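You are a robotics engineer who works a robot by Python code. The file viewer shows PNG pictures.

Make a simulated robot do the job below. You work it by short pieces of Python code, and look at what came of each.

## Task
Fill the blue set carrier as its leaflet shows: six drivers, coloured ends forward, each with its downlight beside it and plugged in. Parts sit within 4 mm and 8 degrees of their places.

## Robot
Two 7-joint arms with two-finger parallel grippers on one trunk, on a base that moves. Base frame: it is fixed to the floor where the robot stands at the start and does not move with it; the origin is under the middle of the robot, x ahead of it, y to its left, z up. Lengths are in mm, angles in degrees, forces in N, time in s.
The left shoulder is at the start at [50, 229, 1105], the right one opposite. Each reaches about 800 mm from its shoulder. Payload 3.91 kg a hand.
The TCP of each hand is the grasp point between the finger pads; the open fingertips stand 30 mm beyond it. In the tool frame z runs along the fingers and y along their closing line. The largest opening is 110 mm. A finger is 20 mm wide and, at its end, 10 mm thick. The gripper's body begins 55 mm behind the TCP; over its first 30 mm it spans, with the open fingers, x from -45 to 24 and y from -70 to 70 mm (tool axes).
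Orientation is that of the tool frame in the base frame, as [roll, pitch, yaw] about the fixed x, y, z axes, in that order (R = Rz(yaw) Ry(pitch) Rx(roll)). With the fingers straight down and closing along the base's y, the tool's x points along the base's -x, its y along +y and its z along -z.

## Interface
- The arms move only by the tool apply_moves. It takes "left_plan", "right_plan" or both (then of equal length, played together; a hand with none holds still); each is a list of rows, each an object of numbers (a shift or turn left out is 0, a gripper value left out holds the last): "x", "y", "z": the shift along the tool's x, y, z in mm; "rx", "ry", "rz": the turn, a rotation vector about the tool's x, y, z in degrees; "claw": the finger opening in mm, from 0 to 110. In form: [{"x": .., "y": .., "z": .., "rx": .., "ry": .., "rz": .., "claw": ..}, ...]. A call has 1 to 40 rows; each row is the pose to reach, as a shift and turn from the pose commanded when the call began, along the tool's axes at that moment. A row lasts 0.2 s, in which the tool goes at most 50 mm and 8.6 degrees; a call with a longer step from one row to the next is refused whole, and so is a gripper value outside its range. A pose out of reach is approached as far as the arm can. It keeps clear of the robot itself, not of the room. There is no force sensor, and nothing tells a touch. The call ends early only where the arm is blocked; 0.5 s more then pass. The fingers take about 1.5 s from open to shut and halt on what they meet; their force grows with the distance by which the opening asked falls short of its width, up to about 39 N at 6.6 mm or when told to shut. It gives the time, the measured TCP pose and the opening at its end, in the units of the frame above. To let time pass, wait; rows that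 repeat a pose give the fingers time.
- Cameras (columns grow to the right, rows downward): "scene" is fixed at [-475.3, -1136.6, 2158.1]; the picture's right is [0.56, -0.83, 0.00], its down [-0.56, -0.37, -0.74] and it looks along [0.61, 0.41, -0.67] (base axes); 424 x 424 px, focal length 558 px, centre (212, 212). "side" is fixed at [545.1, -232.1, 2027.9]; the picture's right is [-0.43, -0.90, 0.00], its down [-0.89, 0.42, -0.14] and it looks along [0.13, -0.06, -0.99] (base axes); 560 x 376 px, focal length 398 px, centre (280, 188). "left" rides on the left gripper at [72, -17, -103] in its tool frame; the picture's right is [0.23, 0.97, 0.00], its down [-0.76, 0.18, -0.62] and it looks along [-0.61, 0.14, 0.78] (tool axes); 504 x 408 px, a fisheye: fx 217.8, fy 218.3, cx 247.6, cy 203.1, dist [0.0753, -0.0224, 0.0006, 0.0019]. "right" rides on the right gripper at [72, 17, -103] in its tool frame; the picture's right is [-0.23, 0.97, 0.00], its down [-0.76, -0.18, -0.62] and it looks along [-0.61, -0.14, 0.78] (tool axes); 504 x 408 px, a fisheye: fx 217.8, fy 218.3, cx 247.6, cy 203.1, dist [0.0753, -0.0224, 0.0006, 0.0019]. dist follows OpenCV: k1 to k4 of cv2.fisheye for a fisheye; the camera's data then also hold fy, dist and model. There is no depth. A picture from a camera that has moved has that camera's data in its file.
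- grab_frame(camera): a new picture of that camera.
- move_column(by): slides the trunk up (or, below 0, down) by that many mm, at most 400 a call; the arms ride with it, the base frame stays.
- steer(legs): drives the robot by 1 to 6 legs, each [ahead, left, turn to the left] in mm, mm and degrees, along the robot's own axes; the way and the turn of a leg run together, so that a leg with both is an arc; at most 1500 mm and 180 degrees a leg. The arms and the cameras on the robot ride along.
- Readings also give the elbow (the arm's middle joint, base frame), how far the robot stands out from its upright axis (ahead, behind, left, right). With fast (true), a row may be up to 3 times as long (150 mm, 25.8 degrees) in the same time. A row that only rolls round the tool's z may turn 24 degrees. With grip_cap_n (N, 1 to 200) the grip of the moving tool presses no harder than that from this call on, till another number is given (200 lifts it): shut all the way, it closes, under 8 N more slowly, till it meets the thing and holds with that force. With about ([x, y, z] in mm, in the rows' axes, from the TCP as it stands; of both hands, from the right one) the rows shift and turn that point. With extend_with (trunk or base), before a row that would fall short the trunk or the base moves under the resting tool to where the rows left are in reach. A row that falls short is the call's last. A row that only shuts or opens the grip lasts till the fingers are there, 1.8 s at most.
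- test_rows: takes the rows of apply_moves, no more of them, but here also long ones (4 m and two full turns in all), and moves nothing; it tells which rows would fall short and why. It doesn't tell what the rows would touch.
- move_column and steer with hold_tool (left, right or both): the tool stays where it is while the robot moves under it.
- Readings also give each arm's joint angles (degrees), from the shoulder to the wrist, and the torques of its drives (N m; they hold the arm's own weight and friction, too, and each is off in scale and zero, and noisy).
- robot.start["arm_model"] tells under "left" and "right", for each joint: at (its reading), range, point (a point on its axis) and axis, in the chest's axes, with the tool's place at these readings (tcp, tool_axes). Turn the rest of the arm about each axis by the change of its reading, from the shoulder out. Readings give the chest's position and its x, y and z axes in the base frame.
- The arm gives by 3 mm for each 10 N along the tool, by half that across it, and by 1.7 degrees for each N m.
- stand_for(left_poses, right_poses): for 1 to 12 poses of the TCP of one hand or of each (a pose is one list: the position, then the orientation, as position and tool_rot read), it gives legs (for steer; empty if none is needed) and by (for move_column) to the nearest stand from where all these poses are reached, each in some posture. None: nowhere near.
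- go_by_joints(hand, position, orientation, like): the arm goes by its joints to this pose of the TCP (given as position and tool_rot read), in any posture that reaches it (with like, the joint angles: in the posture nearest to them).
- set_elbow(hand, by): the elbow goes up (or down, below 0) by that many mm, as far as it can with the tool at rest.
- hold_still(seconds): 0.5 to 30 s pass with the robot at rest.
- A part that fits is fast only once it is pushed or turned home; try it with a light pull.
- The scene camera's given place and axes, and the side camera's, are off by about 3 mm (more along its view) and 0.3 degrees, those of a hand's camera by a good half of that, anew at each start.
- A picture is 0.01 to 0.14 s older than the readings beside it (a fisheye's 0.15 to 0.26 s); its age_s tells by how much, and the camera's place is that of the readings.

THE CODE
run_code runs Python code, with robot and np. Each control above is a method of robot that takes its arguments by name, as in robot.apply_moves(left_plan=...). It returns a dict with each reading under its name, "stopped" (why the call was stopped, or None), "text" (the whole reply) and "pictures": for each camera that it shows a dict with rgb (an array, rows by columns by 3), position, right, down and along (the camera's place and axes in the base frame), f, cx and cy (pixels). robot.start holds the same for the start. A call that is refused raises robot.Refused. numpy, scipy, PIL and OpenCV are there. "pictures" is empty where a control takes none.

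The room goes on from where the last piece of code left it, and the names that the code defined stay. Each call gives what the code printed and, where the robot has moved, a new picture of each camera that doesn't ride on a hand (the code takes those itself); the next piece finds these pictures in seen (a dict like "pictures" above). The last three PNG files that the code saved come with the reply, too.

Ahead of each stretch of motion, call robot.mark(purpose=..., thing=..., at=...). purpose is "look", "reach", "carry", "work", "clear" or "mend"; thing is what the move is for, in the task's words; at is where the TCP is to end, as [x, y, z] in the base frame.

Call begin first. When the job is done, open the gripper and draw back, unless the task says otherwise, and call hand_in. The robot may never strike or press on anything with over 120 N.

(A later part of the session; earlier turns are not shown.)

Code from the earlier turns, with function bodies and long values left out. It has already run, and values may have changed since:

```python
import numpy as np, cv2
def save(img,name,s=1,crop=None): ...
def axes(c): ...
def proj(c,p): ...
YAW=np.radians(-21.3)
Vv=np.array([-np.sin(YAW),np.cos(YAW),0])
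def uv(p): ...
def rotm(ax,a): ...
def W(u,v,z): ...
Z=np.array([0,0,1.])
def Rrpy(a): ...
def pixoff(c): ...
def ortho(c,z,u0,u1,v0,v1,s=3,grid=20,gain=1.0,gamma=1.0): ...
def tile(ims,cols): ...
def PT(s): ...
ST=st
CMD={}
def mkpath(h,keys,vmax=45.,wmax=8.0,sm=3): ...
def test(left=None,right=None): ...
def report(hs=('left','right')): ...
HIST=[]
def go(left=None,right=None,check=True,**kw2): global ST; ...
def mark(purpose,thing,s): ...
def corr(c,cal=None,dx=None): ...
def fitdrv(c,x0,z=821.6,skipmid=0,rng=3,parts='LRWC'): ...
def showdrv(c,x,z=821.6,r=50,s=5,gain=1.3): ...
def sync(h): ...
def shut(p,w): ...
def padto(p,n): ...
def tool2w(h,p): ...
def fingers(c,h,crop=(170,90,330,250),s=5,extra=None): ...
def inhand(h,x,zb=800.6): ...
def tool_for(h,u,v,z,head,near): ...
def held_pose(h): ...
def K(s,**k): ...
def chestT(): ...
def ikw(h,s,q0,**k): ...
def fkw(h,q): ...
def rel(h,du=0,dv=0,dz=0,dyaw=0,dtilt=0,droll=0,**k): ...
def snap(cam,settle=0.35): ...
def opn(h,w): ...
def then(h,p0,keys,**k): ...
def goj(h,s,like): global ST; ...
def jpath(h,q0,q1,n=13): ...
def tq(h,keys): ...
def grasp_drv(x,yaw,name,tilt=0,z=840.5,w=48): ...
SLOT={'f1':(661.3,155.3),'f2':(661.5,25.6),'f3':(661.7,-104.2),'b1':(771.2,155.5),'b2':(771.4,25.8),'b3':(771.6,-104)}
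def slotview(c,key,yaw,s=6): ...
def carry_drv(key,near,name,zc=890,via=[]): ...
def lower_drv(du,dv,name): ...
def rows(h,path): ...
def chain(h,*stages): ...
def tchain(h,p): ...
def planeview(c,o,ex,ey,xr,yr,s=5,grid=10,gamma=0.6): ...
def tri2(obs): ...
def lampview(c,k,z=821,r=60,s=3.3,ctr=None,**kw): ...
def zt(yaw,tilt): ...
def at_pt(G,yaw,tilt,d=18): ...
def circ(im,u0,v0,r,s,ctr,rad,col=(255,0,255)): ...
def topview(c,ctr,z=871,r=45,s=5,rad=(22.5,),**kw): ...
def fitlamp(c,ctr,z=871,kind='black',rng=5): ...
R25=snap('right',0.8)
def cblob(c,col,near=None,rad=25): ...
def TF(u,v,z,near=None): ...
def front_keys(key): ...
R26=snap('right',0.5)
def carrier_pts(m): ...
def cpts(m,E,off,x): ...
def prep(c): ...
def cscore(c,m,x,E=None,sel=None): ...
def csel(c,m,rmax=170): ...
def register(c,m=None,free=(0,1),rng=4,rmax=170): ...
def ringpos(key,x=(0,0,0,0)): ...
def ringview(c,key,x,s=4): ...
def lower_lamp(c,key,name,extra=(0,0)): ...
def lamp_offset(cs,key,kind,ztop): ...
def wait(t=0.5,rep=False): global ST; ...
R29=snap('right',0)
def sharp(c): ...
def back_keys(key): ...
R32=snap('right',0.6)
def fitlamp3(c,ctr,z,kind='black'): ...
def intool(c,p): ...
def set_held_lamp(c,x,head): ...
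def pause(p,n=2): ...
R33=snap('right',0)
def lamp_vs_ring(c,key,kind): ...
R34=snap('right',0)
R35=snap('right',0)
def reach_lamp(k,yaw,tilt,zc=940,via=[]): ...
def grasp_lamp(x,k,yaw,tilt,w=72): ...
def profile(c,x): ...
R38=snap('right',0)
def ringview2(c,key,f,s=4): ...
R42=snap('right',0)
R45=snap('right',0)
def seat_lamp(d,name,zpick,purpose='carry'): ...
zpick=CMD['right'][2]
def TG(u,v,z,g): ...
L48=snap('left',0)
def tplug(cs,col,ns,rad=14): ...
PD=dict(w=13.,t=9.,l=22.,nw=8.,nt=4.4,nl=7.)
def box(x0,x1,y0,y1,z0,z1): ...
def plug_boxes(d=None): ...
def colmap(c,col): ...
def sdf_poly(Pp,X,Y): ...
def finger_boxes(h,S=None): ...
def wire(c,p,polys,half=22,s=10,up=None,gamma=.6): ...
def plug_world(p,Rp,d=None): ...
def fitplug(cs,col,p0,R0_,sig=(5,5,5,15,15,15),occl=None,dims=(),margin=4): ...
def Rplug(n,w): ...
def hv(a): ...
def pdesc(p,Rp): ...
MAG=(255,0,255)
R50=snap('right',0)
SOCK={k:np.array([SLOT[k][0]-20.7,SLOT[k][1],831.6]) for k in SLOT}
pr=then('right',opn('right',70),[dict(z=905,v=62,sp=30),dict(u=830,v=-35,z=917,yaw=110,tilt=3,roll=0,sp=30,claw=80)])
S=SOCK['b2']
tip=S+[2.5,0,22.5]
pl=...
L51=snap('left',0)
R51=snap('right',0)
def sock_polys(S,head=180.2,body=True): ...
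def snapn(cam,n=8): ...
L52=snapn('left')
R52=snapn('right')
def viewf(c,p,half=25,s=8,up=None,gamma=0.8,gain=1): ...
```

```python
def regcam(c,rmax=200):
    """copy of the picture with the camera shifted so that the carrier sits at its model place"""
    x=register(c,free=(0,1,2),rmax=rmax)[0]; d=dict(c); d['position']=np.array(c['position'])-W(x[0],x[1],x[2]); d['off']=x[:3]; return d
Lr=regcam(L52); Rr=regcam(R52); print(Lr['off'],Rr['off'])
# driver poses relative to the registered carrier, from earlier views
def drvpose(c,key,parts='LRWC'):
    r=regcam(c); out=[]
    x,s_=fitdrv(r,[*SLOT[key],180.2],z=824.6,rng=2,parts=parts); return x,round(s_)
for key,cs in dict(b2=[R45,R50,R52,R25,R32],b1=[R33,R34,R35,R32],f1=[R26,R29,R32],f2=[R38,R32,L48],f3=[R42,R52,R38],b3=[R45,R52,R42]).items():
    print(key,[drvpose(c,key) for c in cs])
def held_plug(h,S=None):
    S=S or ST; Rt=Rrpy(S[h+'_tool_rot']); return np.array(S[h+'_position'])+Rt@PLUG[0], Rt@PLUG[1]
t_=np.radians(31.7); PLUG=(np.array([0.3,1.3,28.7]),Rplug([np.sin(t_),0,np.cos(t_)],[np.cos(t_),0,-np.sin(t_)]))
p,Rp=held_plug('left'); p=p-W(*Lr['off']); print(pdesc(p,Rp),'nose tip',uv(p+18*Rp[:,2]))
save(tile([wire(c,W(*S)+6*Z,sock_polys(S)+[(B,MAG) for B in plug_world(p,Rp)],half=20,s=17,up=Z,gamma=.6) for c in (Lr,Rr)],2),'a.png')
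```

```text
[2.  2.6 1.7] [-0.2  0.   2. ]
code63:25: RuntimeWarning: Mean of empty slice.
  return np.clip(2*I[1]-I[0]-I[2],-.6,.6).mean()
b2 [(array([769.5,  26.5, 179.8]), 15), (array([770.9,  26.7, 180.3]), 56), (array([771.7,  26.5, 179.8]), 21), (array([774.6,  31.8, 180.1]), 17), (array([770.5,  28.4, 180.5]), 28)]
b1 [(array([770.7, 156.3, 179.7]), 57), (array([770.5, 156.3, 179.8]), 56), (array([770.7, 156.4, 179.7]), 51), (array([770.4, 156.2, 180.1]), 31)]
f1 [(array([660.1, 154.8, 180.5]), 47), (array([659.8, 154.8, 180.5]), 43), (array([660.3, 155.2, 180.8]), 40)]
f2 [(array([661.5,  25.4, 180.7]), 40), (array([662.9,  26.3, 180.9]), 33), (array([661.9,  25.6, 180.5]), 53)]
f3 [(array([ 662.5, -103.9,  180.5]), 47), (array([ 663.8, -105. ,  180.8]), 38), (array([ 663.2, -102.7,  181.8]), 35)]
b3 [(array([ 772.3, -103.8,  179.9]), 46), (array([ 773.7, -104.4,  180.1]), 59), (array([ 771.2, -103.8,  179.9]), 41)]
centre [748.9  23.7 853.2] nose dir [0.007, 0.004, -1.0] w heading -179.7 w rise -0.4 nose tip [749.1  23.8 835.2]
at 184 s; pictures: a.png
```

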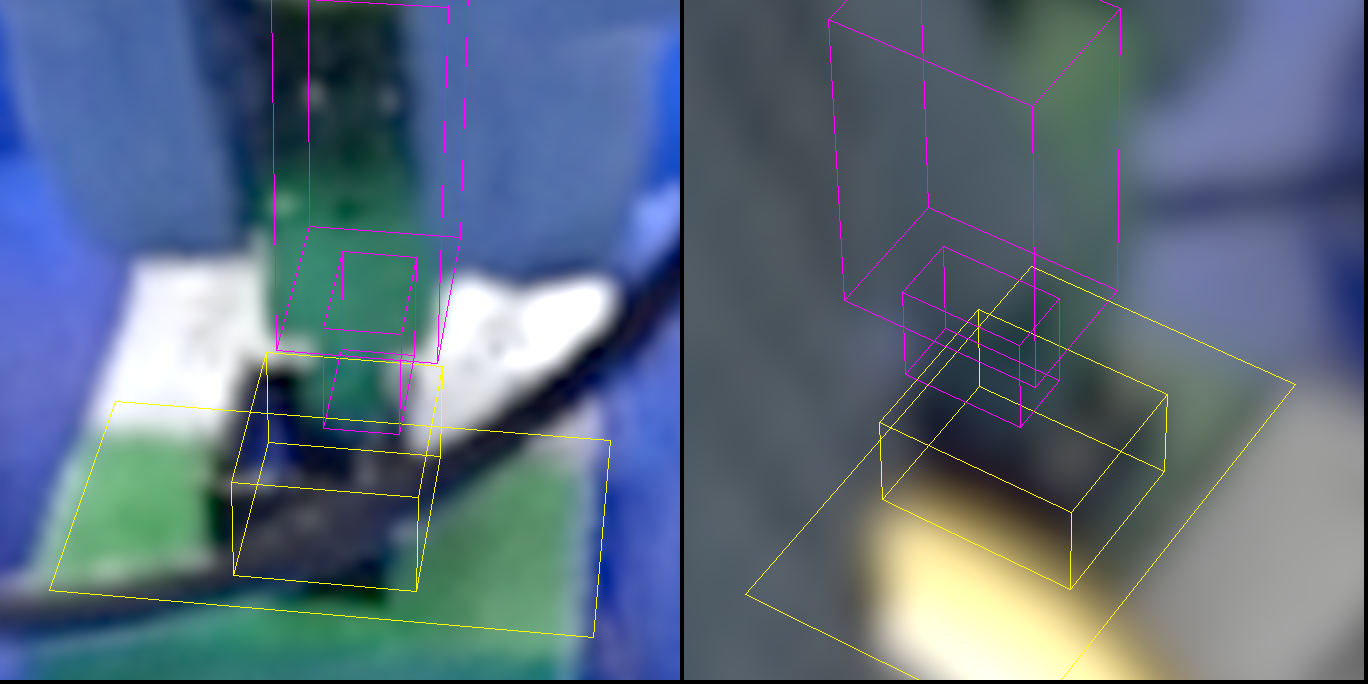

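```python
pl=mkpath('left',[rel('left',0,2.6,-2,n=1)],sm=2)
mark('carry','green plug',pl[-1]); go(pause(pl))
L53=snapn('left',6); Lr=regcam(L53); print(Lr['off'])
S=np.array([750.2,27.0,831.6]); PLUG=(np.array([-0.3,1.8,28.9]),PLUG[1])
def show_ins(h,cs,S,half=18,s=18,name='a.png'):
    own=[c for c in cs if c['cam']==h][0]; p,Rp=held_plug(h); p=p-W(*own['off']); print(pdesc(p,Rp),'nose tip',uv(p+18*Rp[:,2]),'socket',S)
    ims=[]
    for c in cs: ims+=[wire(c,W(*S)+4*Z,sock_polys(S)+[(B,MAG) for B in plug_world(p,Rp)],half=half,s=s,up=Z,gamma=.6)]
    ims.append(viewf(own,W(*S)+4*Z,half,s,Z,.6,1.3))
    save(tile(ims,3),name)
show_ins('left',[Lr],S)
```

```text
t 184.8 stopped: None
left meas [735.8  26.7 878.2  -0.   32.   -0.1] err [-1.5 -1.7  0.7 -0.  -0.  -0.1] w 8.7 q [  96   14 -109  114 -126   68  -90] elbow [ 557.  302. 1134.]
[2.6 0.  1.2]
centre [748.7  28.5 852.6] nose dir [0.005, 0.001, -1.0] w heading -179.9 w rise -0.3 nose tip [748.8  28.5 834.6] socket [750.2  27.  831.6]
at 185 s; pictures: scene, side, a.png
```

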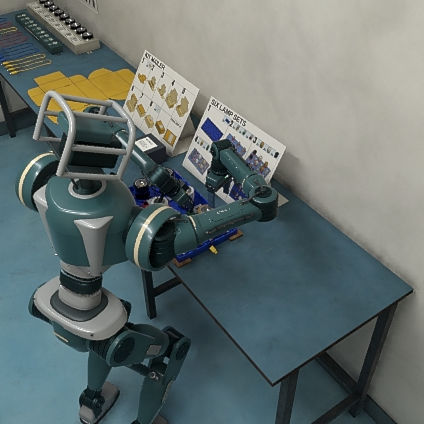

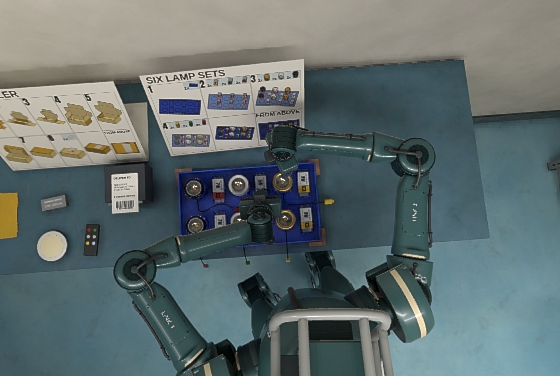

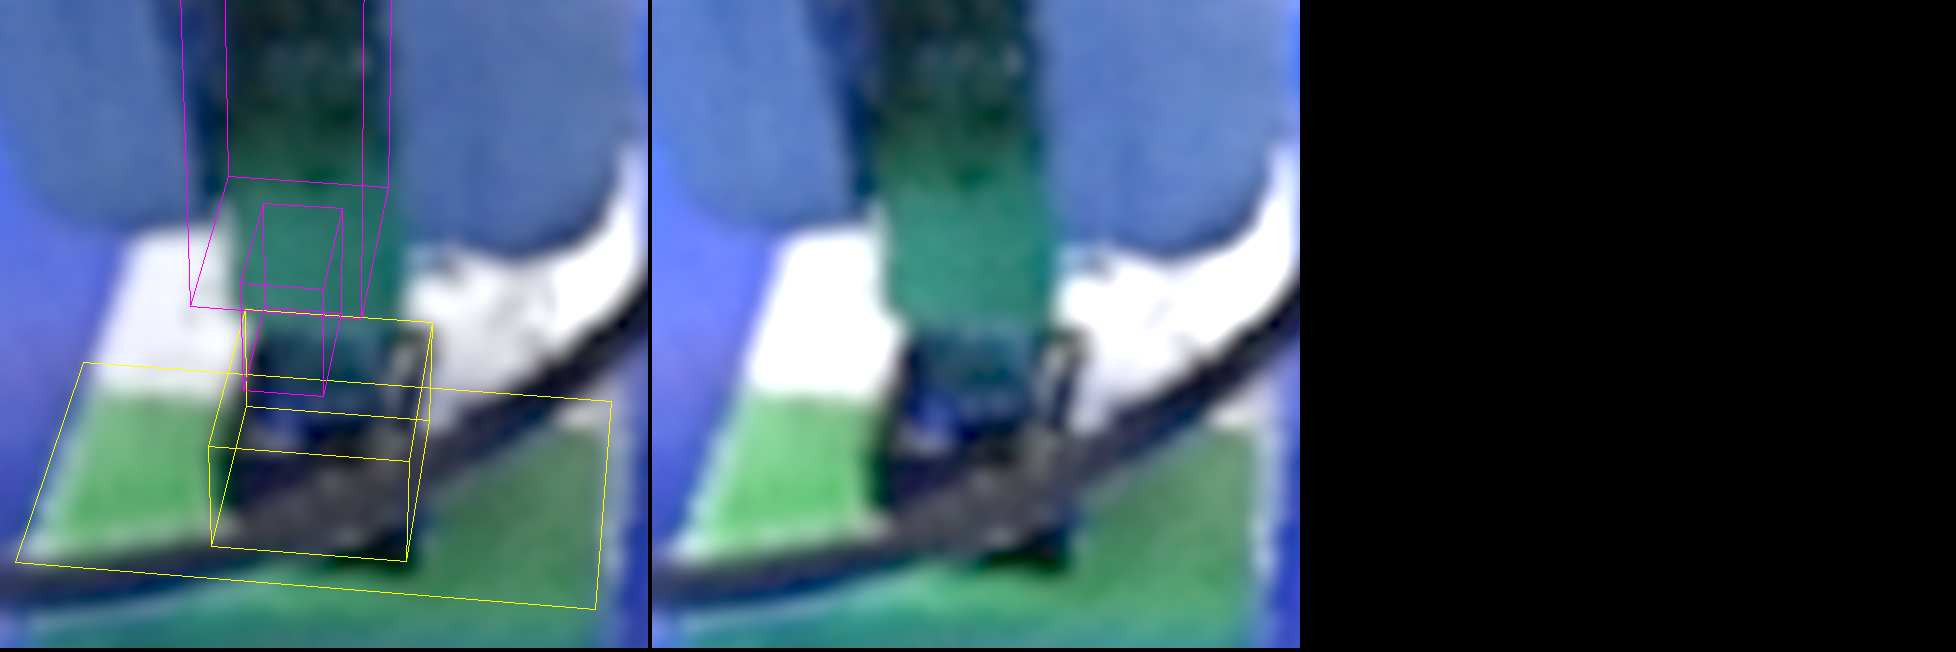

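```python
def tool_from_cam(c):
    """tool pose that goes with this picture's (corrected) camera pose"""
    sg=1 if c['cam']=='right' else -1
    A=np.array([[-.2278*sg,.9737,0],[-.7617,-.1782*sg,-.623],[-.6066,-.1419*sg,.7822]])
    Rt=axes(c).T@A; U_,_,Vt=np.linalg.svd(Rt); Rt=U_@Vt
    return np.array(c['position'])-Rt@np.array([72,17*sg,-103.]),Rt
def plug_in(c):
    o,Rt=tool_from_cam(c); return o+Rt@PLUG[0],Rt@PLUG[1]
def show_ins(cs,S,half=18,s=16,name='a.png'):
    p,Rp=plug_in(cs[0]); print(pdesc(p,Rp),'nose tip - socket',uv(p+18*Rp[:,2])-S)
    ims=[wire(c,W(*S)+4*Z,sock_polys(S)+[(B,MAG) for B in plug_world(p,Rp)],half=half,s=s,up=Z,gamma=.6) for c in cs]
    ims.append(viewf(cs[0],W(*S)+4*Z,half,s,Z,.6,1.3))
    save(tile(ims,len(ims)),name)
T0=ST['left_joint torques']
pl=mkpath('left',[rel('left',0.2,-0.4,-6.5,n=2)],sm=2)
mark('work','green plug',pl[-1]); go(pause(pl))
print(T0,ST['left_joint torques'])
L54=snapn('left',6); Lr=regcam(L54); print(Lr['off']); PLUG=(np.array([-0.3,1.3,28.9]),PLUG[1]); show_ins([Lr],S)
```

```text
t 185.9 stopped: None
left meas [736.6  27.2 876.3   0.1  32.5  -0.2] err [-0.9 -0.8  5.3  0.1  0.5 -0.2] w 8.7 q [  95   14 -109  114 -127   68  -90] elbow [ 557.  299. 1131.]
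[11.43, 1.3, 5.93, -1.52, -0.41, 0.14, -0.13] [8.71, 0.51, 3.36, -0.73, 0.3, -0.25, -0.17]
[3.  1.  2.6]
centre [749.4  28.1 848.8] nose dir [0.014, 0.004, -1.0] w heading -179.9 w rise -0.8 nose tip - socket [-0.5  1.2 -0.8]
at 186 s; pictures: scene, side, a.png
```

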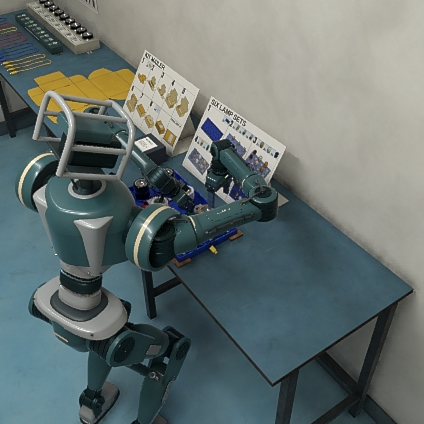

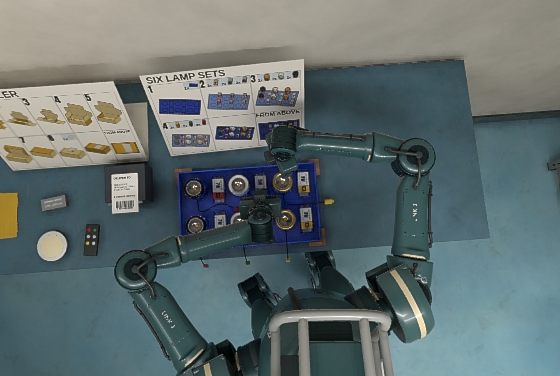

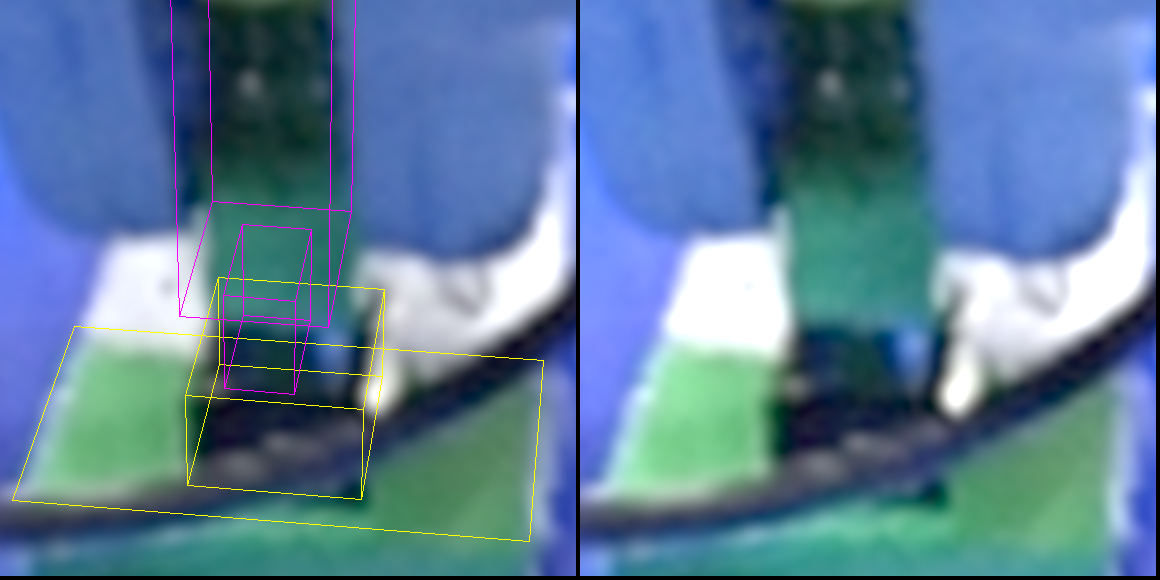

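```python
report()
import inspect
```

```text
left meas [736.6  27.2 876.3   0.1  32.5  -0.2] err [-0.9 -0.8  5.3  0.1  0.5 -0.2] w 8.7 q [  95   14 -109  114 -127   68  -90] elbow [ 557.  299. 1131.]
right meas [829.9 -34.7 916.4 109.9   3.3  -0.1] err [-0.1  0.3 -0.6 -0.1  0.3 -0.1] w 79.9 q [ 92  34 -94  94  94 -85 -29] elbow [ 766. -338. 1118.]
at 186 s; pictures: none, as the robot has not moved
```

```python
cL=snapn('left',10); cR=snapn('right',10); cS=snapn('side',8)
S=np.array([750.2,27.0,831.6])
rL=regcam(cL); print(rL['off'])
show_ins([rL],S,half=18,s=16,name='a.png')
save(tile([np.clip(cL['rgb'],0,255).astype(np.uint8),np.clip(cR['rgb'],0,255).astype(np.uint8)],2),'b.png')
print(PLUG, PD)
print(ST['text'])
print(SOCK, SLOT)
```

```text
[3.  1.1 2.5]
centre [749.4  28.1 848.9] nose dir [0.014, 0.004, -1.0] w heading -179.9 w rise -0.8 nose tip - socket [-0.6  1.2 -0.7]
(array([-0.3,  1.3, 28.9]), array([[ 0.9, -0. ,  0.5],
       [ 0. ,  1. ,  0. ],
       [-0.5,  0. ,  0.9]])) {'w': 13.0, 't': 9.0, 'l': 22.0, 'nw': 8.0, 'nt': 4.4, 'nl': 7.0}
time: 185.9
left_position: [696.2, -242.2, 876.3]
left_tool_rot: [179.8, 32.5, 158.8]
left_width: 8.7
left_joint angles: [95.4, 14.1, -109.3, 113.8, -126.9, 68.3, -89.6]
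left_joint torques: [8.71, 0.51, 3.36, -0.73, 0.3, -0.25, -0.17]
left_elbow: [627.5, 76.1, 1130.8]
right_position: [760.6, -333.8, 916.4]
right_tool_rot: [179.9, 3.3, -91.4]
right_width: 79.9
right_joint angles: [92.3, 33.9, -93.5, 93.5, 93.5, -84.8, -29.2]
right_joint torques: [14.56, -0.06, 6.24, -0.41, -0.01, -0.04, 0.03]
right_elbow: [590.9, -593.7, 1117.6]
left joints allow a turn about the tool's z of: [120.0, -310.0]
trunk travel left (down, up): [-330.0, 173.0]
robot x, y, heading: [275.3, -209.8, -0.3]
stands out: [543.0, 295.0, 347.0, 448.0]
chest position: [273.1, -207.6, 1108.9]
chest axes: [[1.0, -0.0014, 0.0008], [0.0014, 1.0, -0.0002], [-0.0008, 0.0002, 1.0]]
{'f1': array([640.6, 155.3, 831.6]), 'f2': array([640.8,  25.6, 831.6]), 'f3': array([ 641. , -104.2,  831.6]), 'b1': array([750.5, 155.5, 831.6]), 'b2': array([750.7,  25.8, 831.6]), 'b3': array([ 750.9, -104. ,  831.6])} {'f1': (661.3, 155.3), 'f2': (661.5, 25.6), 'f3': (661.7, -104.2), 'b1': (771.2, 155.5), 'b2': (771.4, 25.8), 'b3': (771.6, -104)}
at 186 s; pictures: a.png, b.png
```

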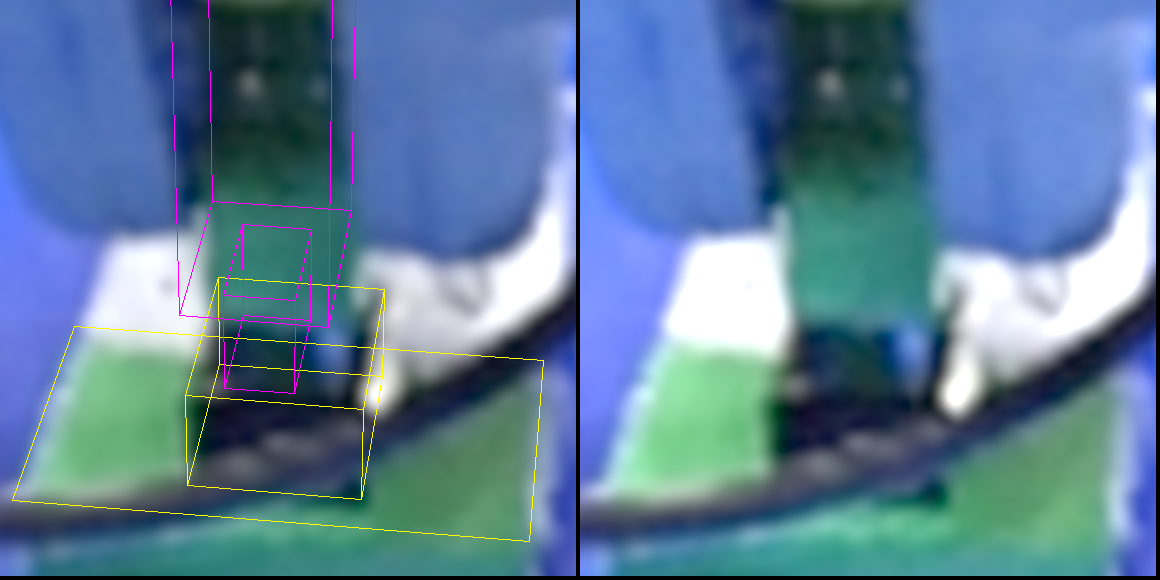

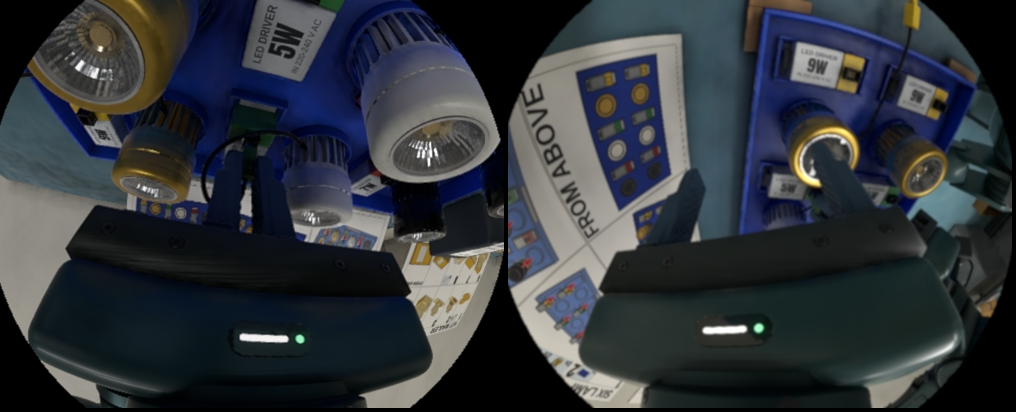

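```python
for s in HIST[-8:]:
    print(s['time'], np.round(uv(s['left_position']),1), s['left_tool_rot'], s['left_width'], s['left_joint torques'] if 'left_joint torques' in s else [k for k in s])
names=[k for k in globals() if k[0] in 'LR' and k[1:].isdigit()]
print(sorted(names,key=lambda k:(k[0],int(k[1:])))[-70:])
ims=[]
for nm in ('L50','L51','L52','L53','L54'):
    if nm in globals():
        c=globals()[nm]; r=regcam(c); print(nm, np.round(uv(r['position']),1), r['off'])
        ims.append(viewf(r,W(*S)+4*Z,14,14,Z,.5,1.5))
ims.append(viewf(rL,W(*S)+4*Z,14,14,Z,.5,1.5))
save(tile(ims,3),'a.png')
```

```text
172.1 [682.9  75.1 934.1] [180.0, 32.0, 173.9] 36.6 [11.74, 1.24, 6.38, -1.85, -0.58, 0.18, -0.18]
175.0 [722.   92.7 934.6] [179.9, 31.7, 176.5] 8.7 [12.21, 1.22, 6.16, -2.03, -0.65, 0.13, -0.1]
178.9 [695.2 135.5 888.3] [-179.9, 32.0, 167.0] 8.7 [11.34, 0.1, 6.01, -0.86, -0.63, 0.05, -0.21]
179.9 [695.2 135.5 888.6] [180.0, 32.0, 167.0] 8.7 [11.83, 0.7, 5.81, -1.12, -0.63, 0.09, -0.19]
180.5 [695.2 135.5 888.4] [-179.9, 32.0, 167.0] 8.7 [10.82, 0.35, 6.15, -1.29, -0.64, -0.01, -0.13]
183.9 [736.   24.8 879.4] [179.7, 32.1, 158.8] 8.7 [11.58, 0.04, 5.76, -1.8, -0.61, 0.11, -0.22]
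184.8 [735.8  26.7 878.2] [179.9, 32.0, 158.7] 8.7 [11.43, 1.3, 5.93, -1.52, -0.41, 0.14, -0.13]
185.9 [736.6  27.2 876.3] [179.8, 32.5, 158.8] 8.7 [8.71, 0.51, 3.36, -0.73, 0.3, -0.25, -0.17]
['L7', 'L26', 'L27', 'L28', 'L29', 'L30', 'L32', 'L33', 'L34', 'L35', 'L48', 'L49', 'L50', 'L51', 'L52', 'L53', 'L54', 'R0', 'R1', 'R2', 'R3', 'R4', 'R5', 'R6', 'R7', 'R8', 'R9', 'R10', 'R11', 'R12', 'R13', 'R14', 'R15', 'R16', 'R17', 'R18', 'R19', 'R20', 'R21', 'R22', 'R23', 'R24', 'R25', 'R26', 'R27', 'R28', 'R29', 'R30', 'R31', 'R32', 'R33', 'R34', 'R35', 'R36', 'R37', 'R38', 'R39', 'R40', 'R41', 'R42', 'R43', 'R44', 'R45', 'R46', 'R47', 'R48', 'R49', 'R50', 'R51', 'R52']
L50 [580.5 100.6 935.7] [2.5 0.8 2.4]
L51 [617.6   7.2 927. ] [1.8 2.5 1.9]
L52 [617.4   7.2 927.2] [2.  2.6 1.7]
L53 [616.7   9.3 925.4] [2.6 0.  1.2]
L54 [617.6   9.3 921.1] [3.  1.  2.6]
at 186 s; pictures: a.png
```

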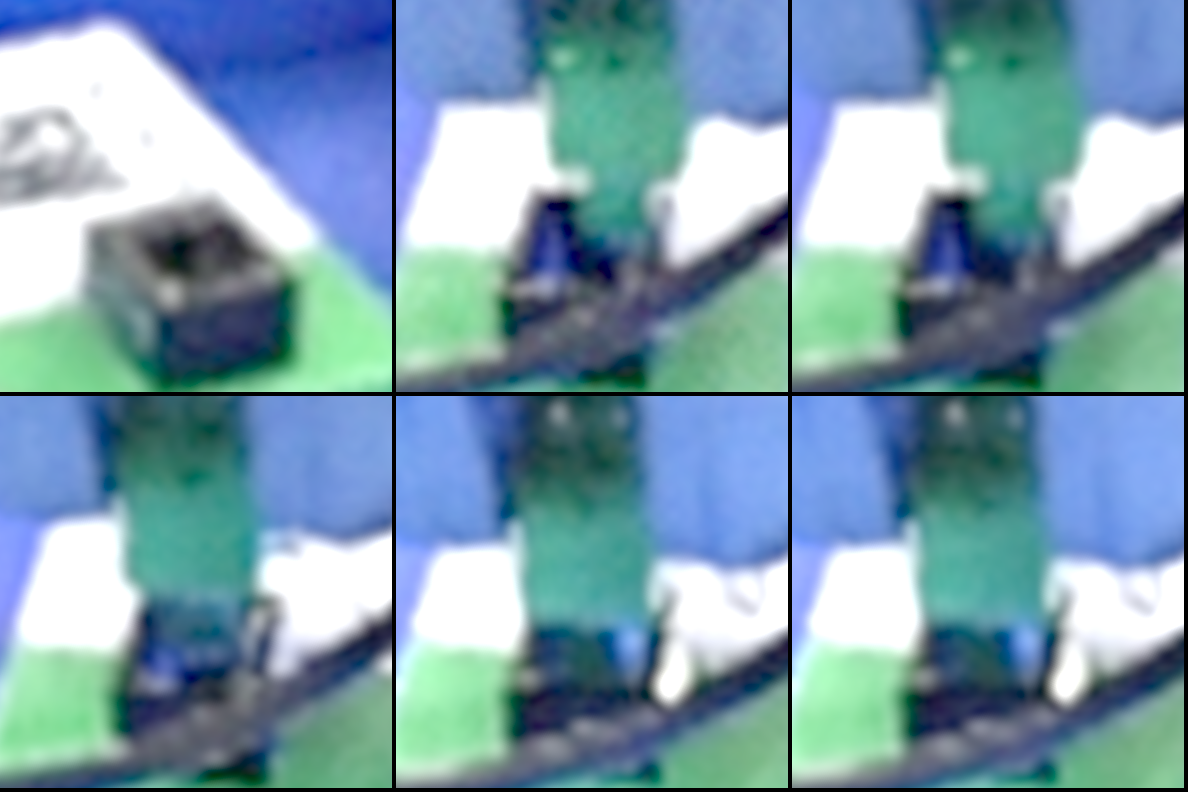

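```python
p=mkpath('left',[rel('left',dz=-4.5,sp=2.5)],sm=2)
mark('work','green plug of the back white downlight',p[-1])
go(left=pause(p,1))
L55=snapn('left',6); r=regcam(L55); print(np.round(uv(r['position']),1), r['off'])
print(ST['left_joint torques'] if 'left_joint torques' in ST else ST.keys())
save(tile([viewf(rL,W(*S)+4*Z,16,16,Z,.5,1.5),viewf(r,W(*S)+4*Z,16,16,Z,.5,1.5)],2),'a.png')
```

```text
t 186.9 stopped: None
left meas [736.1  27.  870.4   0.1  32.3  -0.3] err [-1.4 -1.   3.9  0.1  0.3 -0.3] w 8.7 q [  95   14 -110  114 -127   68  -90] elbow [ 558.  301. 1129.]
[617.3   9.5 918.6] [2.1 0.8 0.4]
[8.46, -0.51, 3.63, -1.76, 0.11, -0.33, -0.21]
at 187 s; pictures: scene, side, a.png
```

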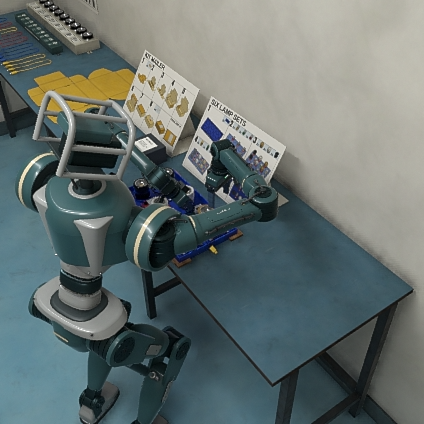

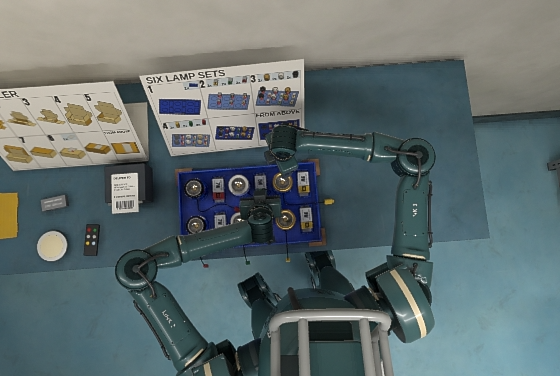

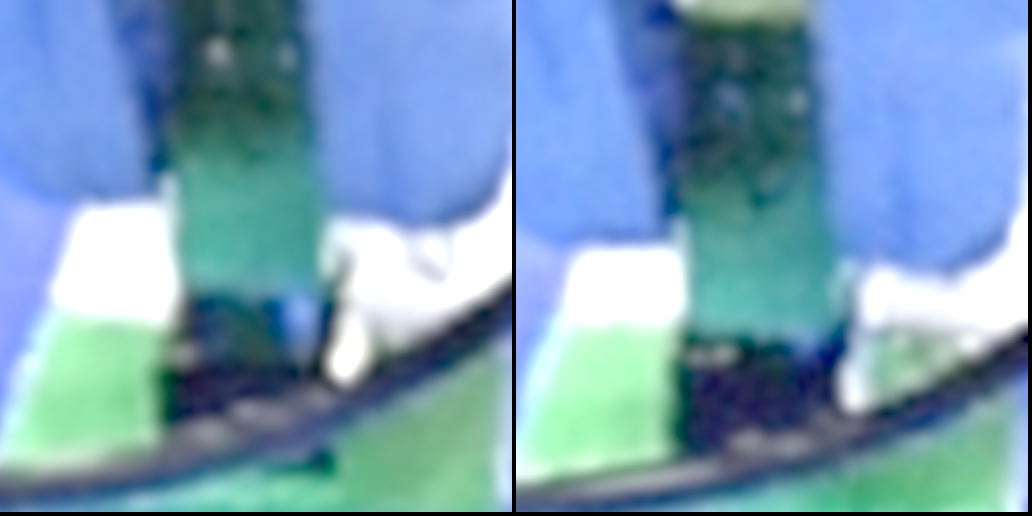

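```python
p=mkpath('left',[rel('left',dz=-8.5,sp=3)],sm=2)
mark('work','green plug of the back white downlight',p[-1])
go(left=pause(p,1))
L56=snapn('left',6); r2=regcam(L56); print(np.round(uv(r2['position']),1), r2['off'])
print(ST['left_joint torques'])
save(tile([viewf(r,W(*S)+4*Z,16,16,Z,.5,1.5),viewf(r2,W(*S)+4*Z,16,16,Z,.5,1.5),wire(r2,W(*S)+4*Z,sock_polys(S),half=16,s=16,up=Z)],3),'a.png')
```

```text
t 187.9 stopped: None
left meas [736.4  27.2 869.7   0.1  33.2  -0.4] err [-1.1 -0.8 11.7  0.1  1.2 -0.4] w 8.7 q [  95   14 -110  114 -129   68  -89] elbow [ 555.  299. 1128.]
[616.9   8.7 914.7] [2.3 1.8 1.9]
[3.08, -0.78, -1.89, -0.78, 1.46, -0.69, -0.07]
at 188 s; pictures: scene, side, a.png
```

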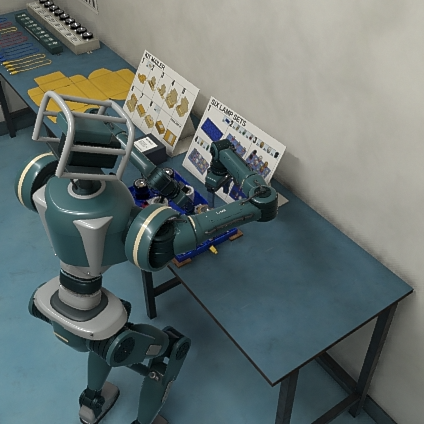

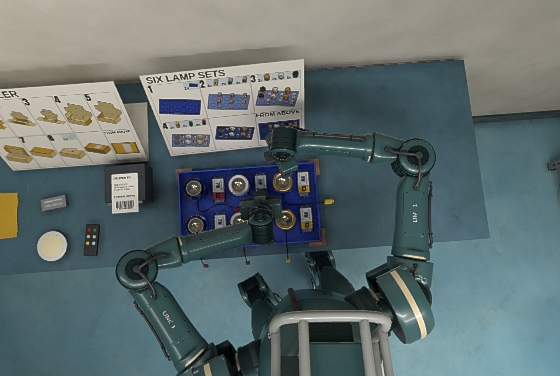

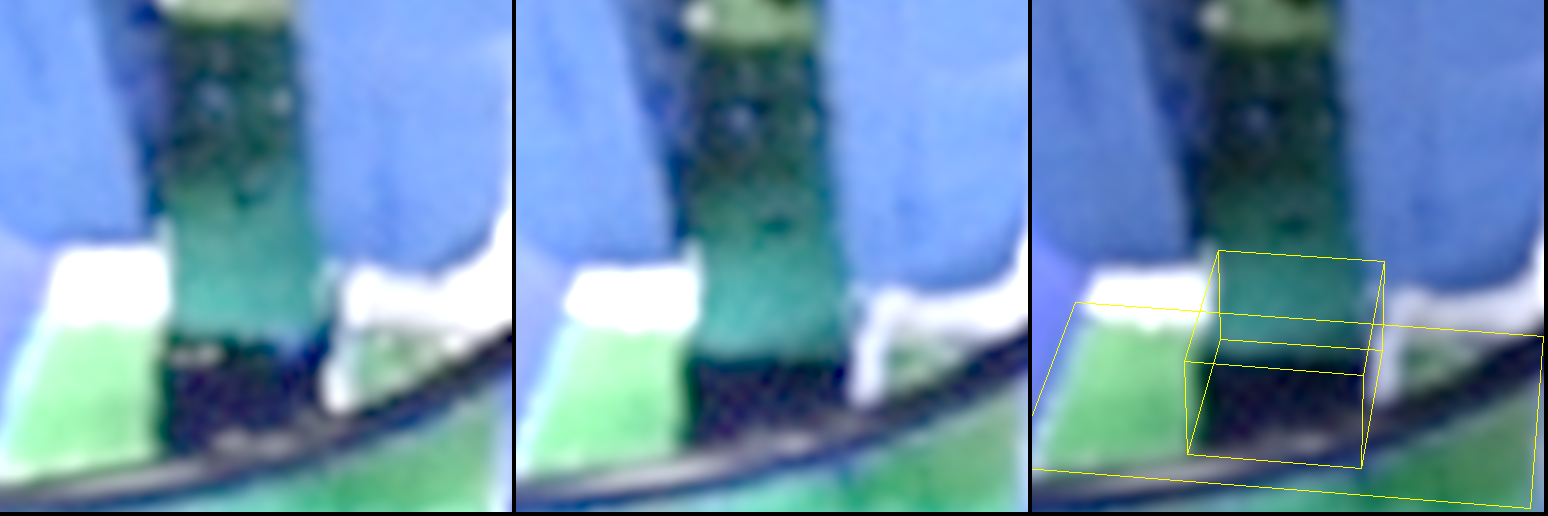

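```python
p=mkpath('left',[K(CMD['left'],z=874.0,u=737.0,v=27.5,sp=6)],sm=2)
mark('work','green plug of the back white downlight',p[-1])
go(left=pause(p,1))
L57=snapn('left',6); r3=regcam(L57); print(np.round(uv(r3['position']),1), r3['off'])
print(ST['left_joint torques'])
save(tile([viewf(r2,W(*S)+4*Z,26,10,Z,.5,1.5),viewf(r3,W(*S)+4*Z,26,10,Z,.5,1.5),wire(r3,W(*S)+4*Z,sock_polys(S),half=26,s=10,up=Z)],3),'a.png')
```

```text
t 189.0 stopped: None
left meas [735.3  28.1 873.1   0.1  31.9  -0.2] err [-1.7  0.6 -0.9  0.1 -0.1 -0.2] w 8.7 q [  95   14 -109  114 -126   68  -90] elbow [ 557.  302. 1133.]
[616.5  15.4 925.8] [ 3.6 -3.8 -2.8]
[12.69, 0.79, 6.6, -1.52, -0.6, 0.12, -0.25]
at 189 s; pictures: scene, side, a.png
```

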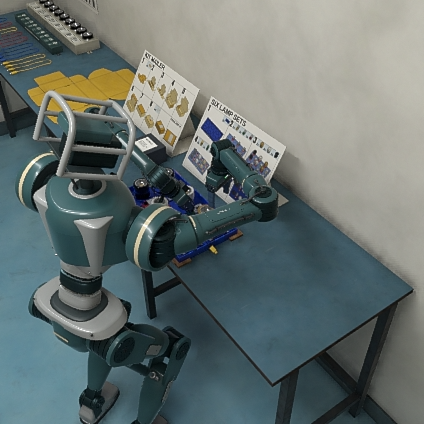

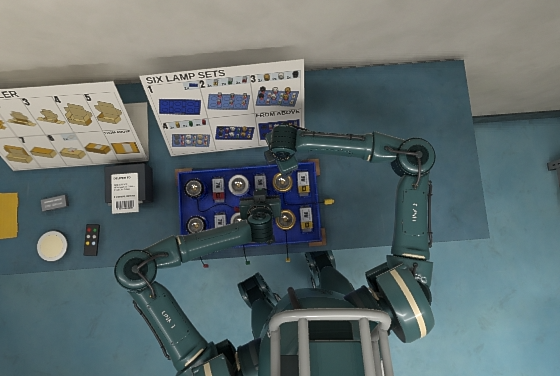

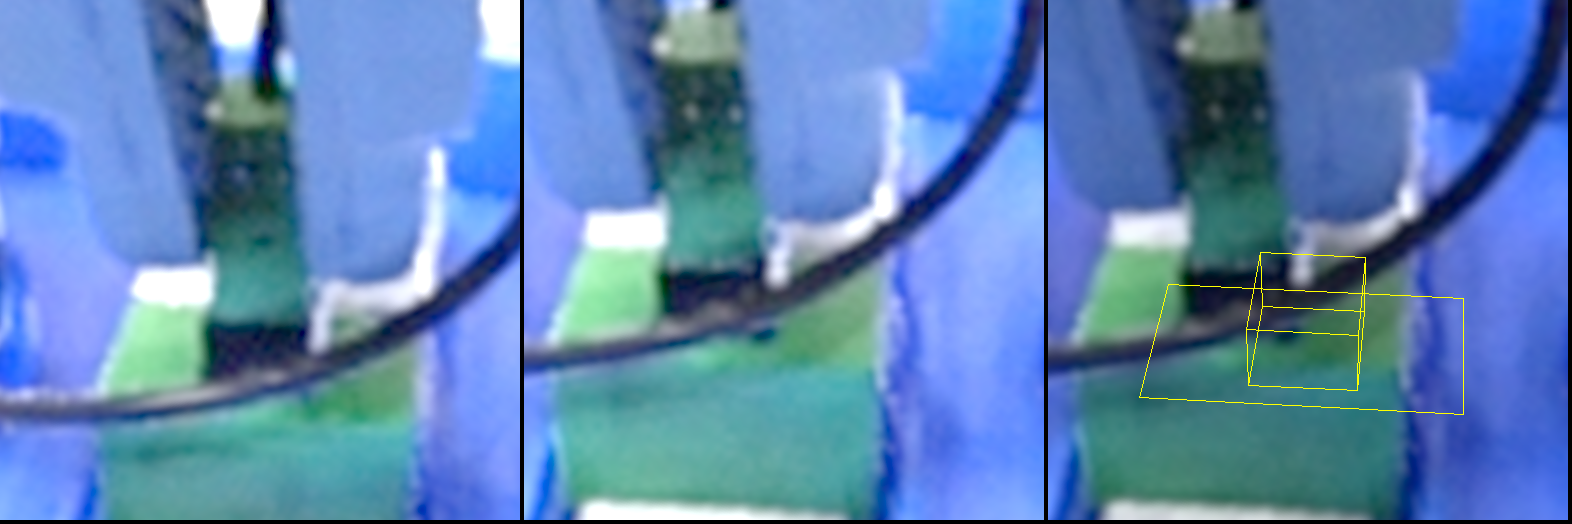

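```python
def u8(c,g=.6,k=1.3):
    im=c['rgb'].astype(np.float32); return np.clip(255*(im/255*k)**g,0,255).astype(np.uint8)
def crop(c,x0,y0,x1,y1,s=4,g=.6,k=1.3): return cv2.resize(u8(c,g,k)[y0:y1,x0:x1],None,fx=s,fy=s,interpolation=cv2.INTER_LANCZOS4)
save(tile([crop(L55,180,60,340,220,3),crop(L56,180,60,340,220,3),crop(L57,180,60,340,220,3)],3),'a.png')
for s in HIST[-24:]:
    print(s['time'], 'L',np.round(uv(s['left_position']),1), s['left_tool_rot'], s['left_width'],' R',np.round(uv(s['right_position']),1), s['right_tool_rot'], s['right_width'])
```

```text
131.7 L [ 661.2  410.9 1010.6] [-179.9, 0.0, -171.2] 43.7  R [657.5  88.3 869.5] [179.8, 15.1, -171.4] 57.4
136.6 L [ 661.2  410.9 1010.5] [-179.9, 0.0, -171.2] 43.7  R [ 841.5 -531.2  914.2] [180.0, 8.2, -172.7] 80.2
138.6 L [ 661.2  410.9 1010.5] [-179.9, 0.0, -171.2] 43.7  R [ 846.5 -531.2  865.9] [180.0, 8.3, -172.7] 57.9
144.9 L [ 661.3  411.  1010.5] [-179.9, 0.0, -171.2] 43.7  R [660.9 -39.4 886.2] [179.8, 8.2, -161.3] 57.9
145.9 L [ 661.3  411.  1010.5] [-179.9, 0.0, -171.2] 43.7  R [662.  -40.1 878. ] [179.8, 8.2, -161.3] 57.9
146.7 L [ 661.3  411.  1010.5] [-179.9, 0.0, -171.2] 43.7  R [661.1 -40.2 871.4] [179.8, 8.2, -161.3] 57.9
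150.6 L [ 661.2  410.9 1010.5] [-179.9, 0.0, -171.2] 43.7  R [1057.9 -207.2  914.3] [179.7, 14.9, -151.0] 78.8
152.4 L [ 661.2  410.9 1010.6] [-179.9, 0.0, -171.2] 43.7  R [1057.3 -207.5  865.7] [179.8, 14.8, -151.0] 57.9
158.4 L [ 661.3  411.  1010.5] [-179.9, 0.0, -171.2] 43.7  R [766.3 -42.5 885.4] [179.9, 14.6, -171.3] 57.5
159.5 L [ 661.3  411.  1010.5] [-179.9, 0.0, -171.2] 43.7  R [766.8 -42.  873.9] [179.8, 14.6, -171.2] 57.5
160.0 L [ 661.2  410.9 1010.6] [-179.9, 0.0, -171.2] 43.7  R [768.3 -42.6 871.3] [179.8, 14.7, -171.3] 57.5
164.8 L [ 661.2  410.9 1010.6] [-179.9, 0.0, -171.2] 43.7  R [1047.  -583.2  912.7] [179.8, 29.1, 156.8] 79.7
166.6 L [ 661.2  410.9 1010.5] [-179.9, 0.0, -171.2] 43.7  R [1044.9 -582.9  865. ] [179.8, 29.1, 156.7] 57.6
172.1 L [682.9  75.1 934.1] [180.0, 32.0, 173.9] 36.6  R [ 762.8   27.9 1095.8] [179.7, 29.1, -174.5] 57.5
175.0 L [722.   92.7 934.6] [179.9, 31.7, 176.5] 8.7  R [ 762.7   27.8 1095.9] [179.7, 29.1, -174.5] 57.5
178.9 L [695.2 135.5 888.3] [-179.9, 32.0, 167.0] 8.7  R [772.6  78.1 882.5] [179.7, 29.0, -114.4] 57.5
179.9 L [695.2 135.5 888.6] [180.0, 32.0, 167.0] 8.7  R [771.7  79.8 874.9] [179.7, 29.0, -114.4] 57.5
180.5 L [695.2 135.5 888.4] [-179.9, 32.0, 167.0] 8.7  R [770.2  79.9 869.4] [179.7, 29.0, -114.4] 57.5
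183.9 L [736.   24.8 879.4] [179.7, 32.1, 158.8] 8.7  R [830.4 -34.6 916.2] [179.9, 3.3, -91.4] 79.9
184.8 L [735.8  26.7 878.2] [179.9, 32.0, 158.7] 8.7  R [830.4 -34.6 916.2] [179.9, 3.3, -91.4] 79.9
185.9 L [736.6  27.2 876.3] [179.8, 32.5, 158.8] 8.7  R [829.9 -34.7 916.4] [179.9, 3.3, -91.4] 79.9
186.9 L [736.1  27.  870.4] [179.7, 32.3, 158.8] 8.7  R [829.5 -35.4 917.3] [179.9, 3.3, -91.4] 79.9
187.9 L [736.4  27.2 869.7] [179.6, 33.2, 158.8] 8.7  R [828.6 -36.  918.6] [180.0, 3.3, -91.4] 79.9
189.0 L [735.3  28.1 873.1] [179.8, 31.9, 158.8] 8.7  R [829.2 -36.2 917.4] [179.9, 3.3, -91.4] 79.9
at 189 s; pictures: a.png
```

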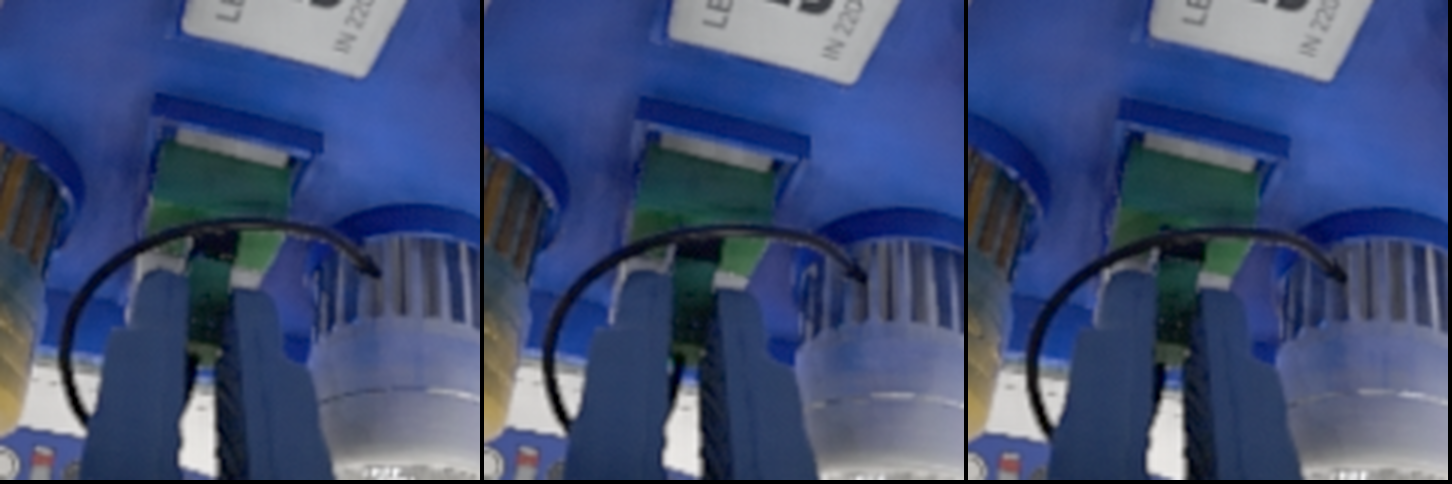

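```python
p=mkpath('left',[K(CMD['left'],z=871.0,n=1)],sm=1)
p=shut(p,24)
mark('clear','green plug of the back white downlight',p[-1])
pl=then('left',p,[dict(u=710,z=914,sp=25),dict(u=706,v=70,z=975,yaw=18,tilt=18),dict(u=722,v=245,z=1000,yaw=90,tilt=-40)])
pr=mkpath('right',[dict(z=940,u=815,v=-25,yaw=105,claw=70,sp=20),dict(u=725,v=85,z=940,yaw=70,tilt=0,claw=24,sp=30),dict(u=712,v=108,z=916,yaw=65,claw=20,sp=20)])
print(len(pl),len(pr))
k=8
pr2=np.vstack([np.tile(CMD['right'],(k,1)),pr])
for i in range(max(len(pl),len(pr2))): print(i,np.round(pl[min(i,len(pl)-1)]),np.round(pr2[min(i,len(pr2)-1)]))
test(left=pl,right=pr2)
```

```text
21 10
0 [737.  28. 871.   0.  32.   0.   0.] [830. -35. 917. 110.   3.   0.  80.]
1 [737.  28. 871.   0.  32.   0.  24.] [830. -35. 917. 110.   3.   0.  80.]
2 [734.  28. 876.   0.  32.   0.  24.] [830. -35. 917. 110.   3.   0.  80.]
3 [724.  28. 891.   0.  32.   0.  24.] [830. -35. 917. 110.   3.   0.  80.]
4 [714.  31. 912.   1.  31.   0.  24.] [830. -35. 917. 110.   3.   0.  80.]
5 [709.  41. 933.   6.  28.   0.  24.] [830. -35. 917. 110.   3.   0.  80.]
6 [707.  55. 953.  12.  23.   0.  24.] [830. -35. 917. 110.   3.   0.  80.]
7 [707.  69. 970.  18.  18.   0.  24.] [830. -35. 917. 110.   3.   0.  80.]
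8 [707.  84. 977.  24.  13.   0.  24.] [827. -33. 921. 109.   3.   0.  78.]
9 [709.  99. 979.  30.   9.   0.  24.] [819. -27. 931. 106.   3.   0.  73.]
10 [710. 113. 981.  36.   4.   0.  24.] [804. -12. 939. 101.   3.   0.  65.]
11 [711. 128. 983.  42.  -1.   0.  24.] [786.  11. 940.  94.   2.   0.  55.]
12 [713. 143. 985.  48.  -6.   0.  24.] [767.  34. 940.  86.   1.   0.  45.]
13 [714. 157. 987.  54. -11.   0.  24.] [748.  57. 940.  79.   1.   0.  36.]
14 [715. 172. 990.  60. -16.   0.  24.] [731.  78. 938.  72.   0.   0.  27.]
15 [717. 186. 992.  66. -21.   0.  24.] [719.  95. 929.  68.   0.   0.  22.]
16 [718. 201. 994.  72. -25.   0.  24.] [714. 105. 920.  66.   0.   0.  21.]
17 [719. 216. 996.  78. -30.   0.  24.] [712. 108. 916.  65.   0.   0.  20.]
18 [721. 230. 998.  84. -35.   0.  24.] [712. 108. 916.  65.   0.   0.  20.]
19 [722. 241. 999.  88. -39.   0.  24.] [712. 108. 916.  65.   0.   0.  20.]
20 [ 722.  245. 1000.   90.  -40.    0.   24.] [712. 108. 916.  65.   0.   0.  20.]
test 21 rows: right hand would fall short: row 15, 16 (row 15: the arm would meet the other arm; short by 14.0 mm and 3.0 degrees; the last pose is in reach with the trunk moved by -150.0 mm; with extend_with the robot looks for a place from which the rows are in reach)
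at 189 s; pictures: scene, side
```

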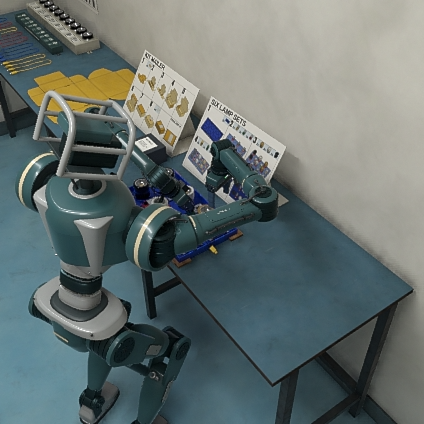

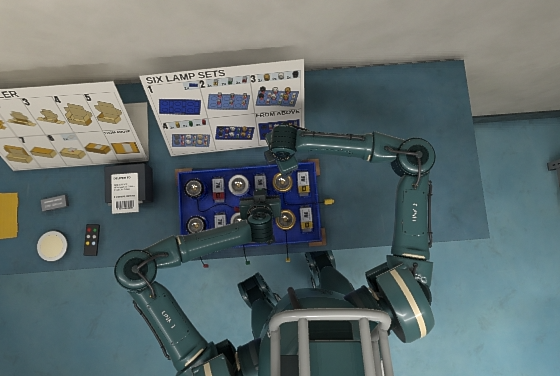

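```python
pl=then('left',p,[dict(u=710,z=914,sp=25),dict(u=706,v=110,z=980,yaw=18,tilt=18),dict(u=715,v=225,z=1000,yaw=45,tilt=-4),dict(u=722,v=255,z=1000,yaw=90,tilt=-43)])
pr2=np.vstack([np.tile(CMD['right'],(10,1)),pr])
if test(left=pl,right=pr2):
    go(left=pl[:8],right=pr2[:8]) if False else None
    mark('reach','red plug of the back black downlight',pr2[-1])
    robot.mark(purpose='clear',thing='green plug of the back white downlight',at=[float(x) for x in PT(pl[1])])
    go(left=pl[:2])
    mark('reach','red plug of the back black downlight',pr2[-1])
    go(left=pause(pl[2:],1),right=pr2[2:])
    R53=snapn('right',6); L58=snapn('left',6)
    r=regcam(R53); print(r['off'],uv(r['position']))
    save(tile([u8(R53),u8(L58)],2),'a.png')
    save(ortho(corr(r),808,660,790,20,200,s=6,grid=10,gamma=.6),'b.png')
```

```text
test 21 rows: every row is in reach
t 189.7 stopped: None
left meas [736.1  28.4 871.4   0.1  32.   -0.3] err [-0.9  0.9  0.4  0.1 -0.  -0.3] w 23.8 q [  95   14 -110  114 -127   68  -90] elbow [ 557.  302. 1130.]
t 194.1 stopped: None
left meas [ 721.4  254.4 1000.1   90.   -42.6    0.1] err [-0.6 -0.6  0.1  0.   0.4  0.1] w 24.3 q [ 95  48 -92  80 -45  84 -81] elbow [ 422.  419. 1130.]
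right meas [710.7 107.4 915.   65.1  -0.2   0.1] err [-1.3 -0.6 -1.   0.1 -0.2  0.1] w 20.2 q [ 94   6 -96  87  94 -85  37] elbow [ 748. -187. 1132.]
[-0.5  1.8  2.1] [ 664.6   49.2 1019. ]
code12:10: RuntimeWarning: invalid value encountered in power
  im=np.clip(255*(im/255.*gain)**gamma,0,255).astype(np.uint8)
code12:10: RuntimeWarning: invalid value encountered in cast
  im=np.clip(255*(im/255.*gain)**gamma,0,255).astype(np.uint8)
at 194 s; pictures: scene, side, a.png, b.png
```

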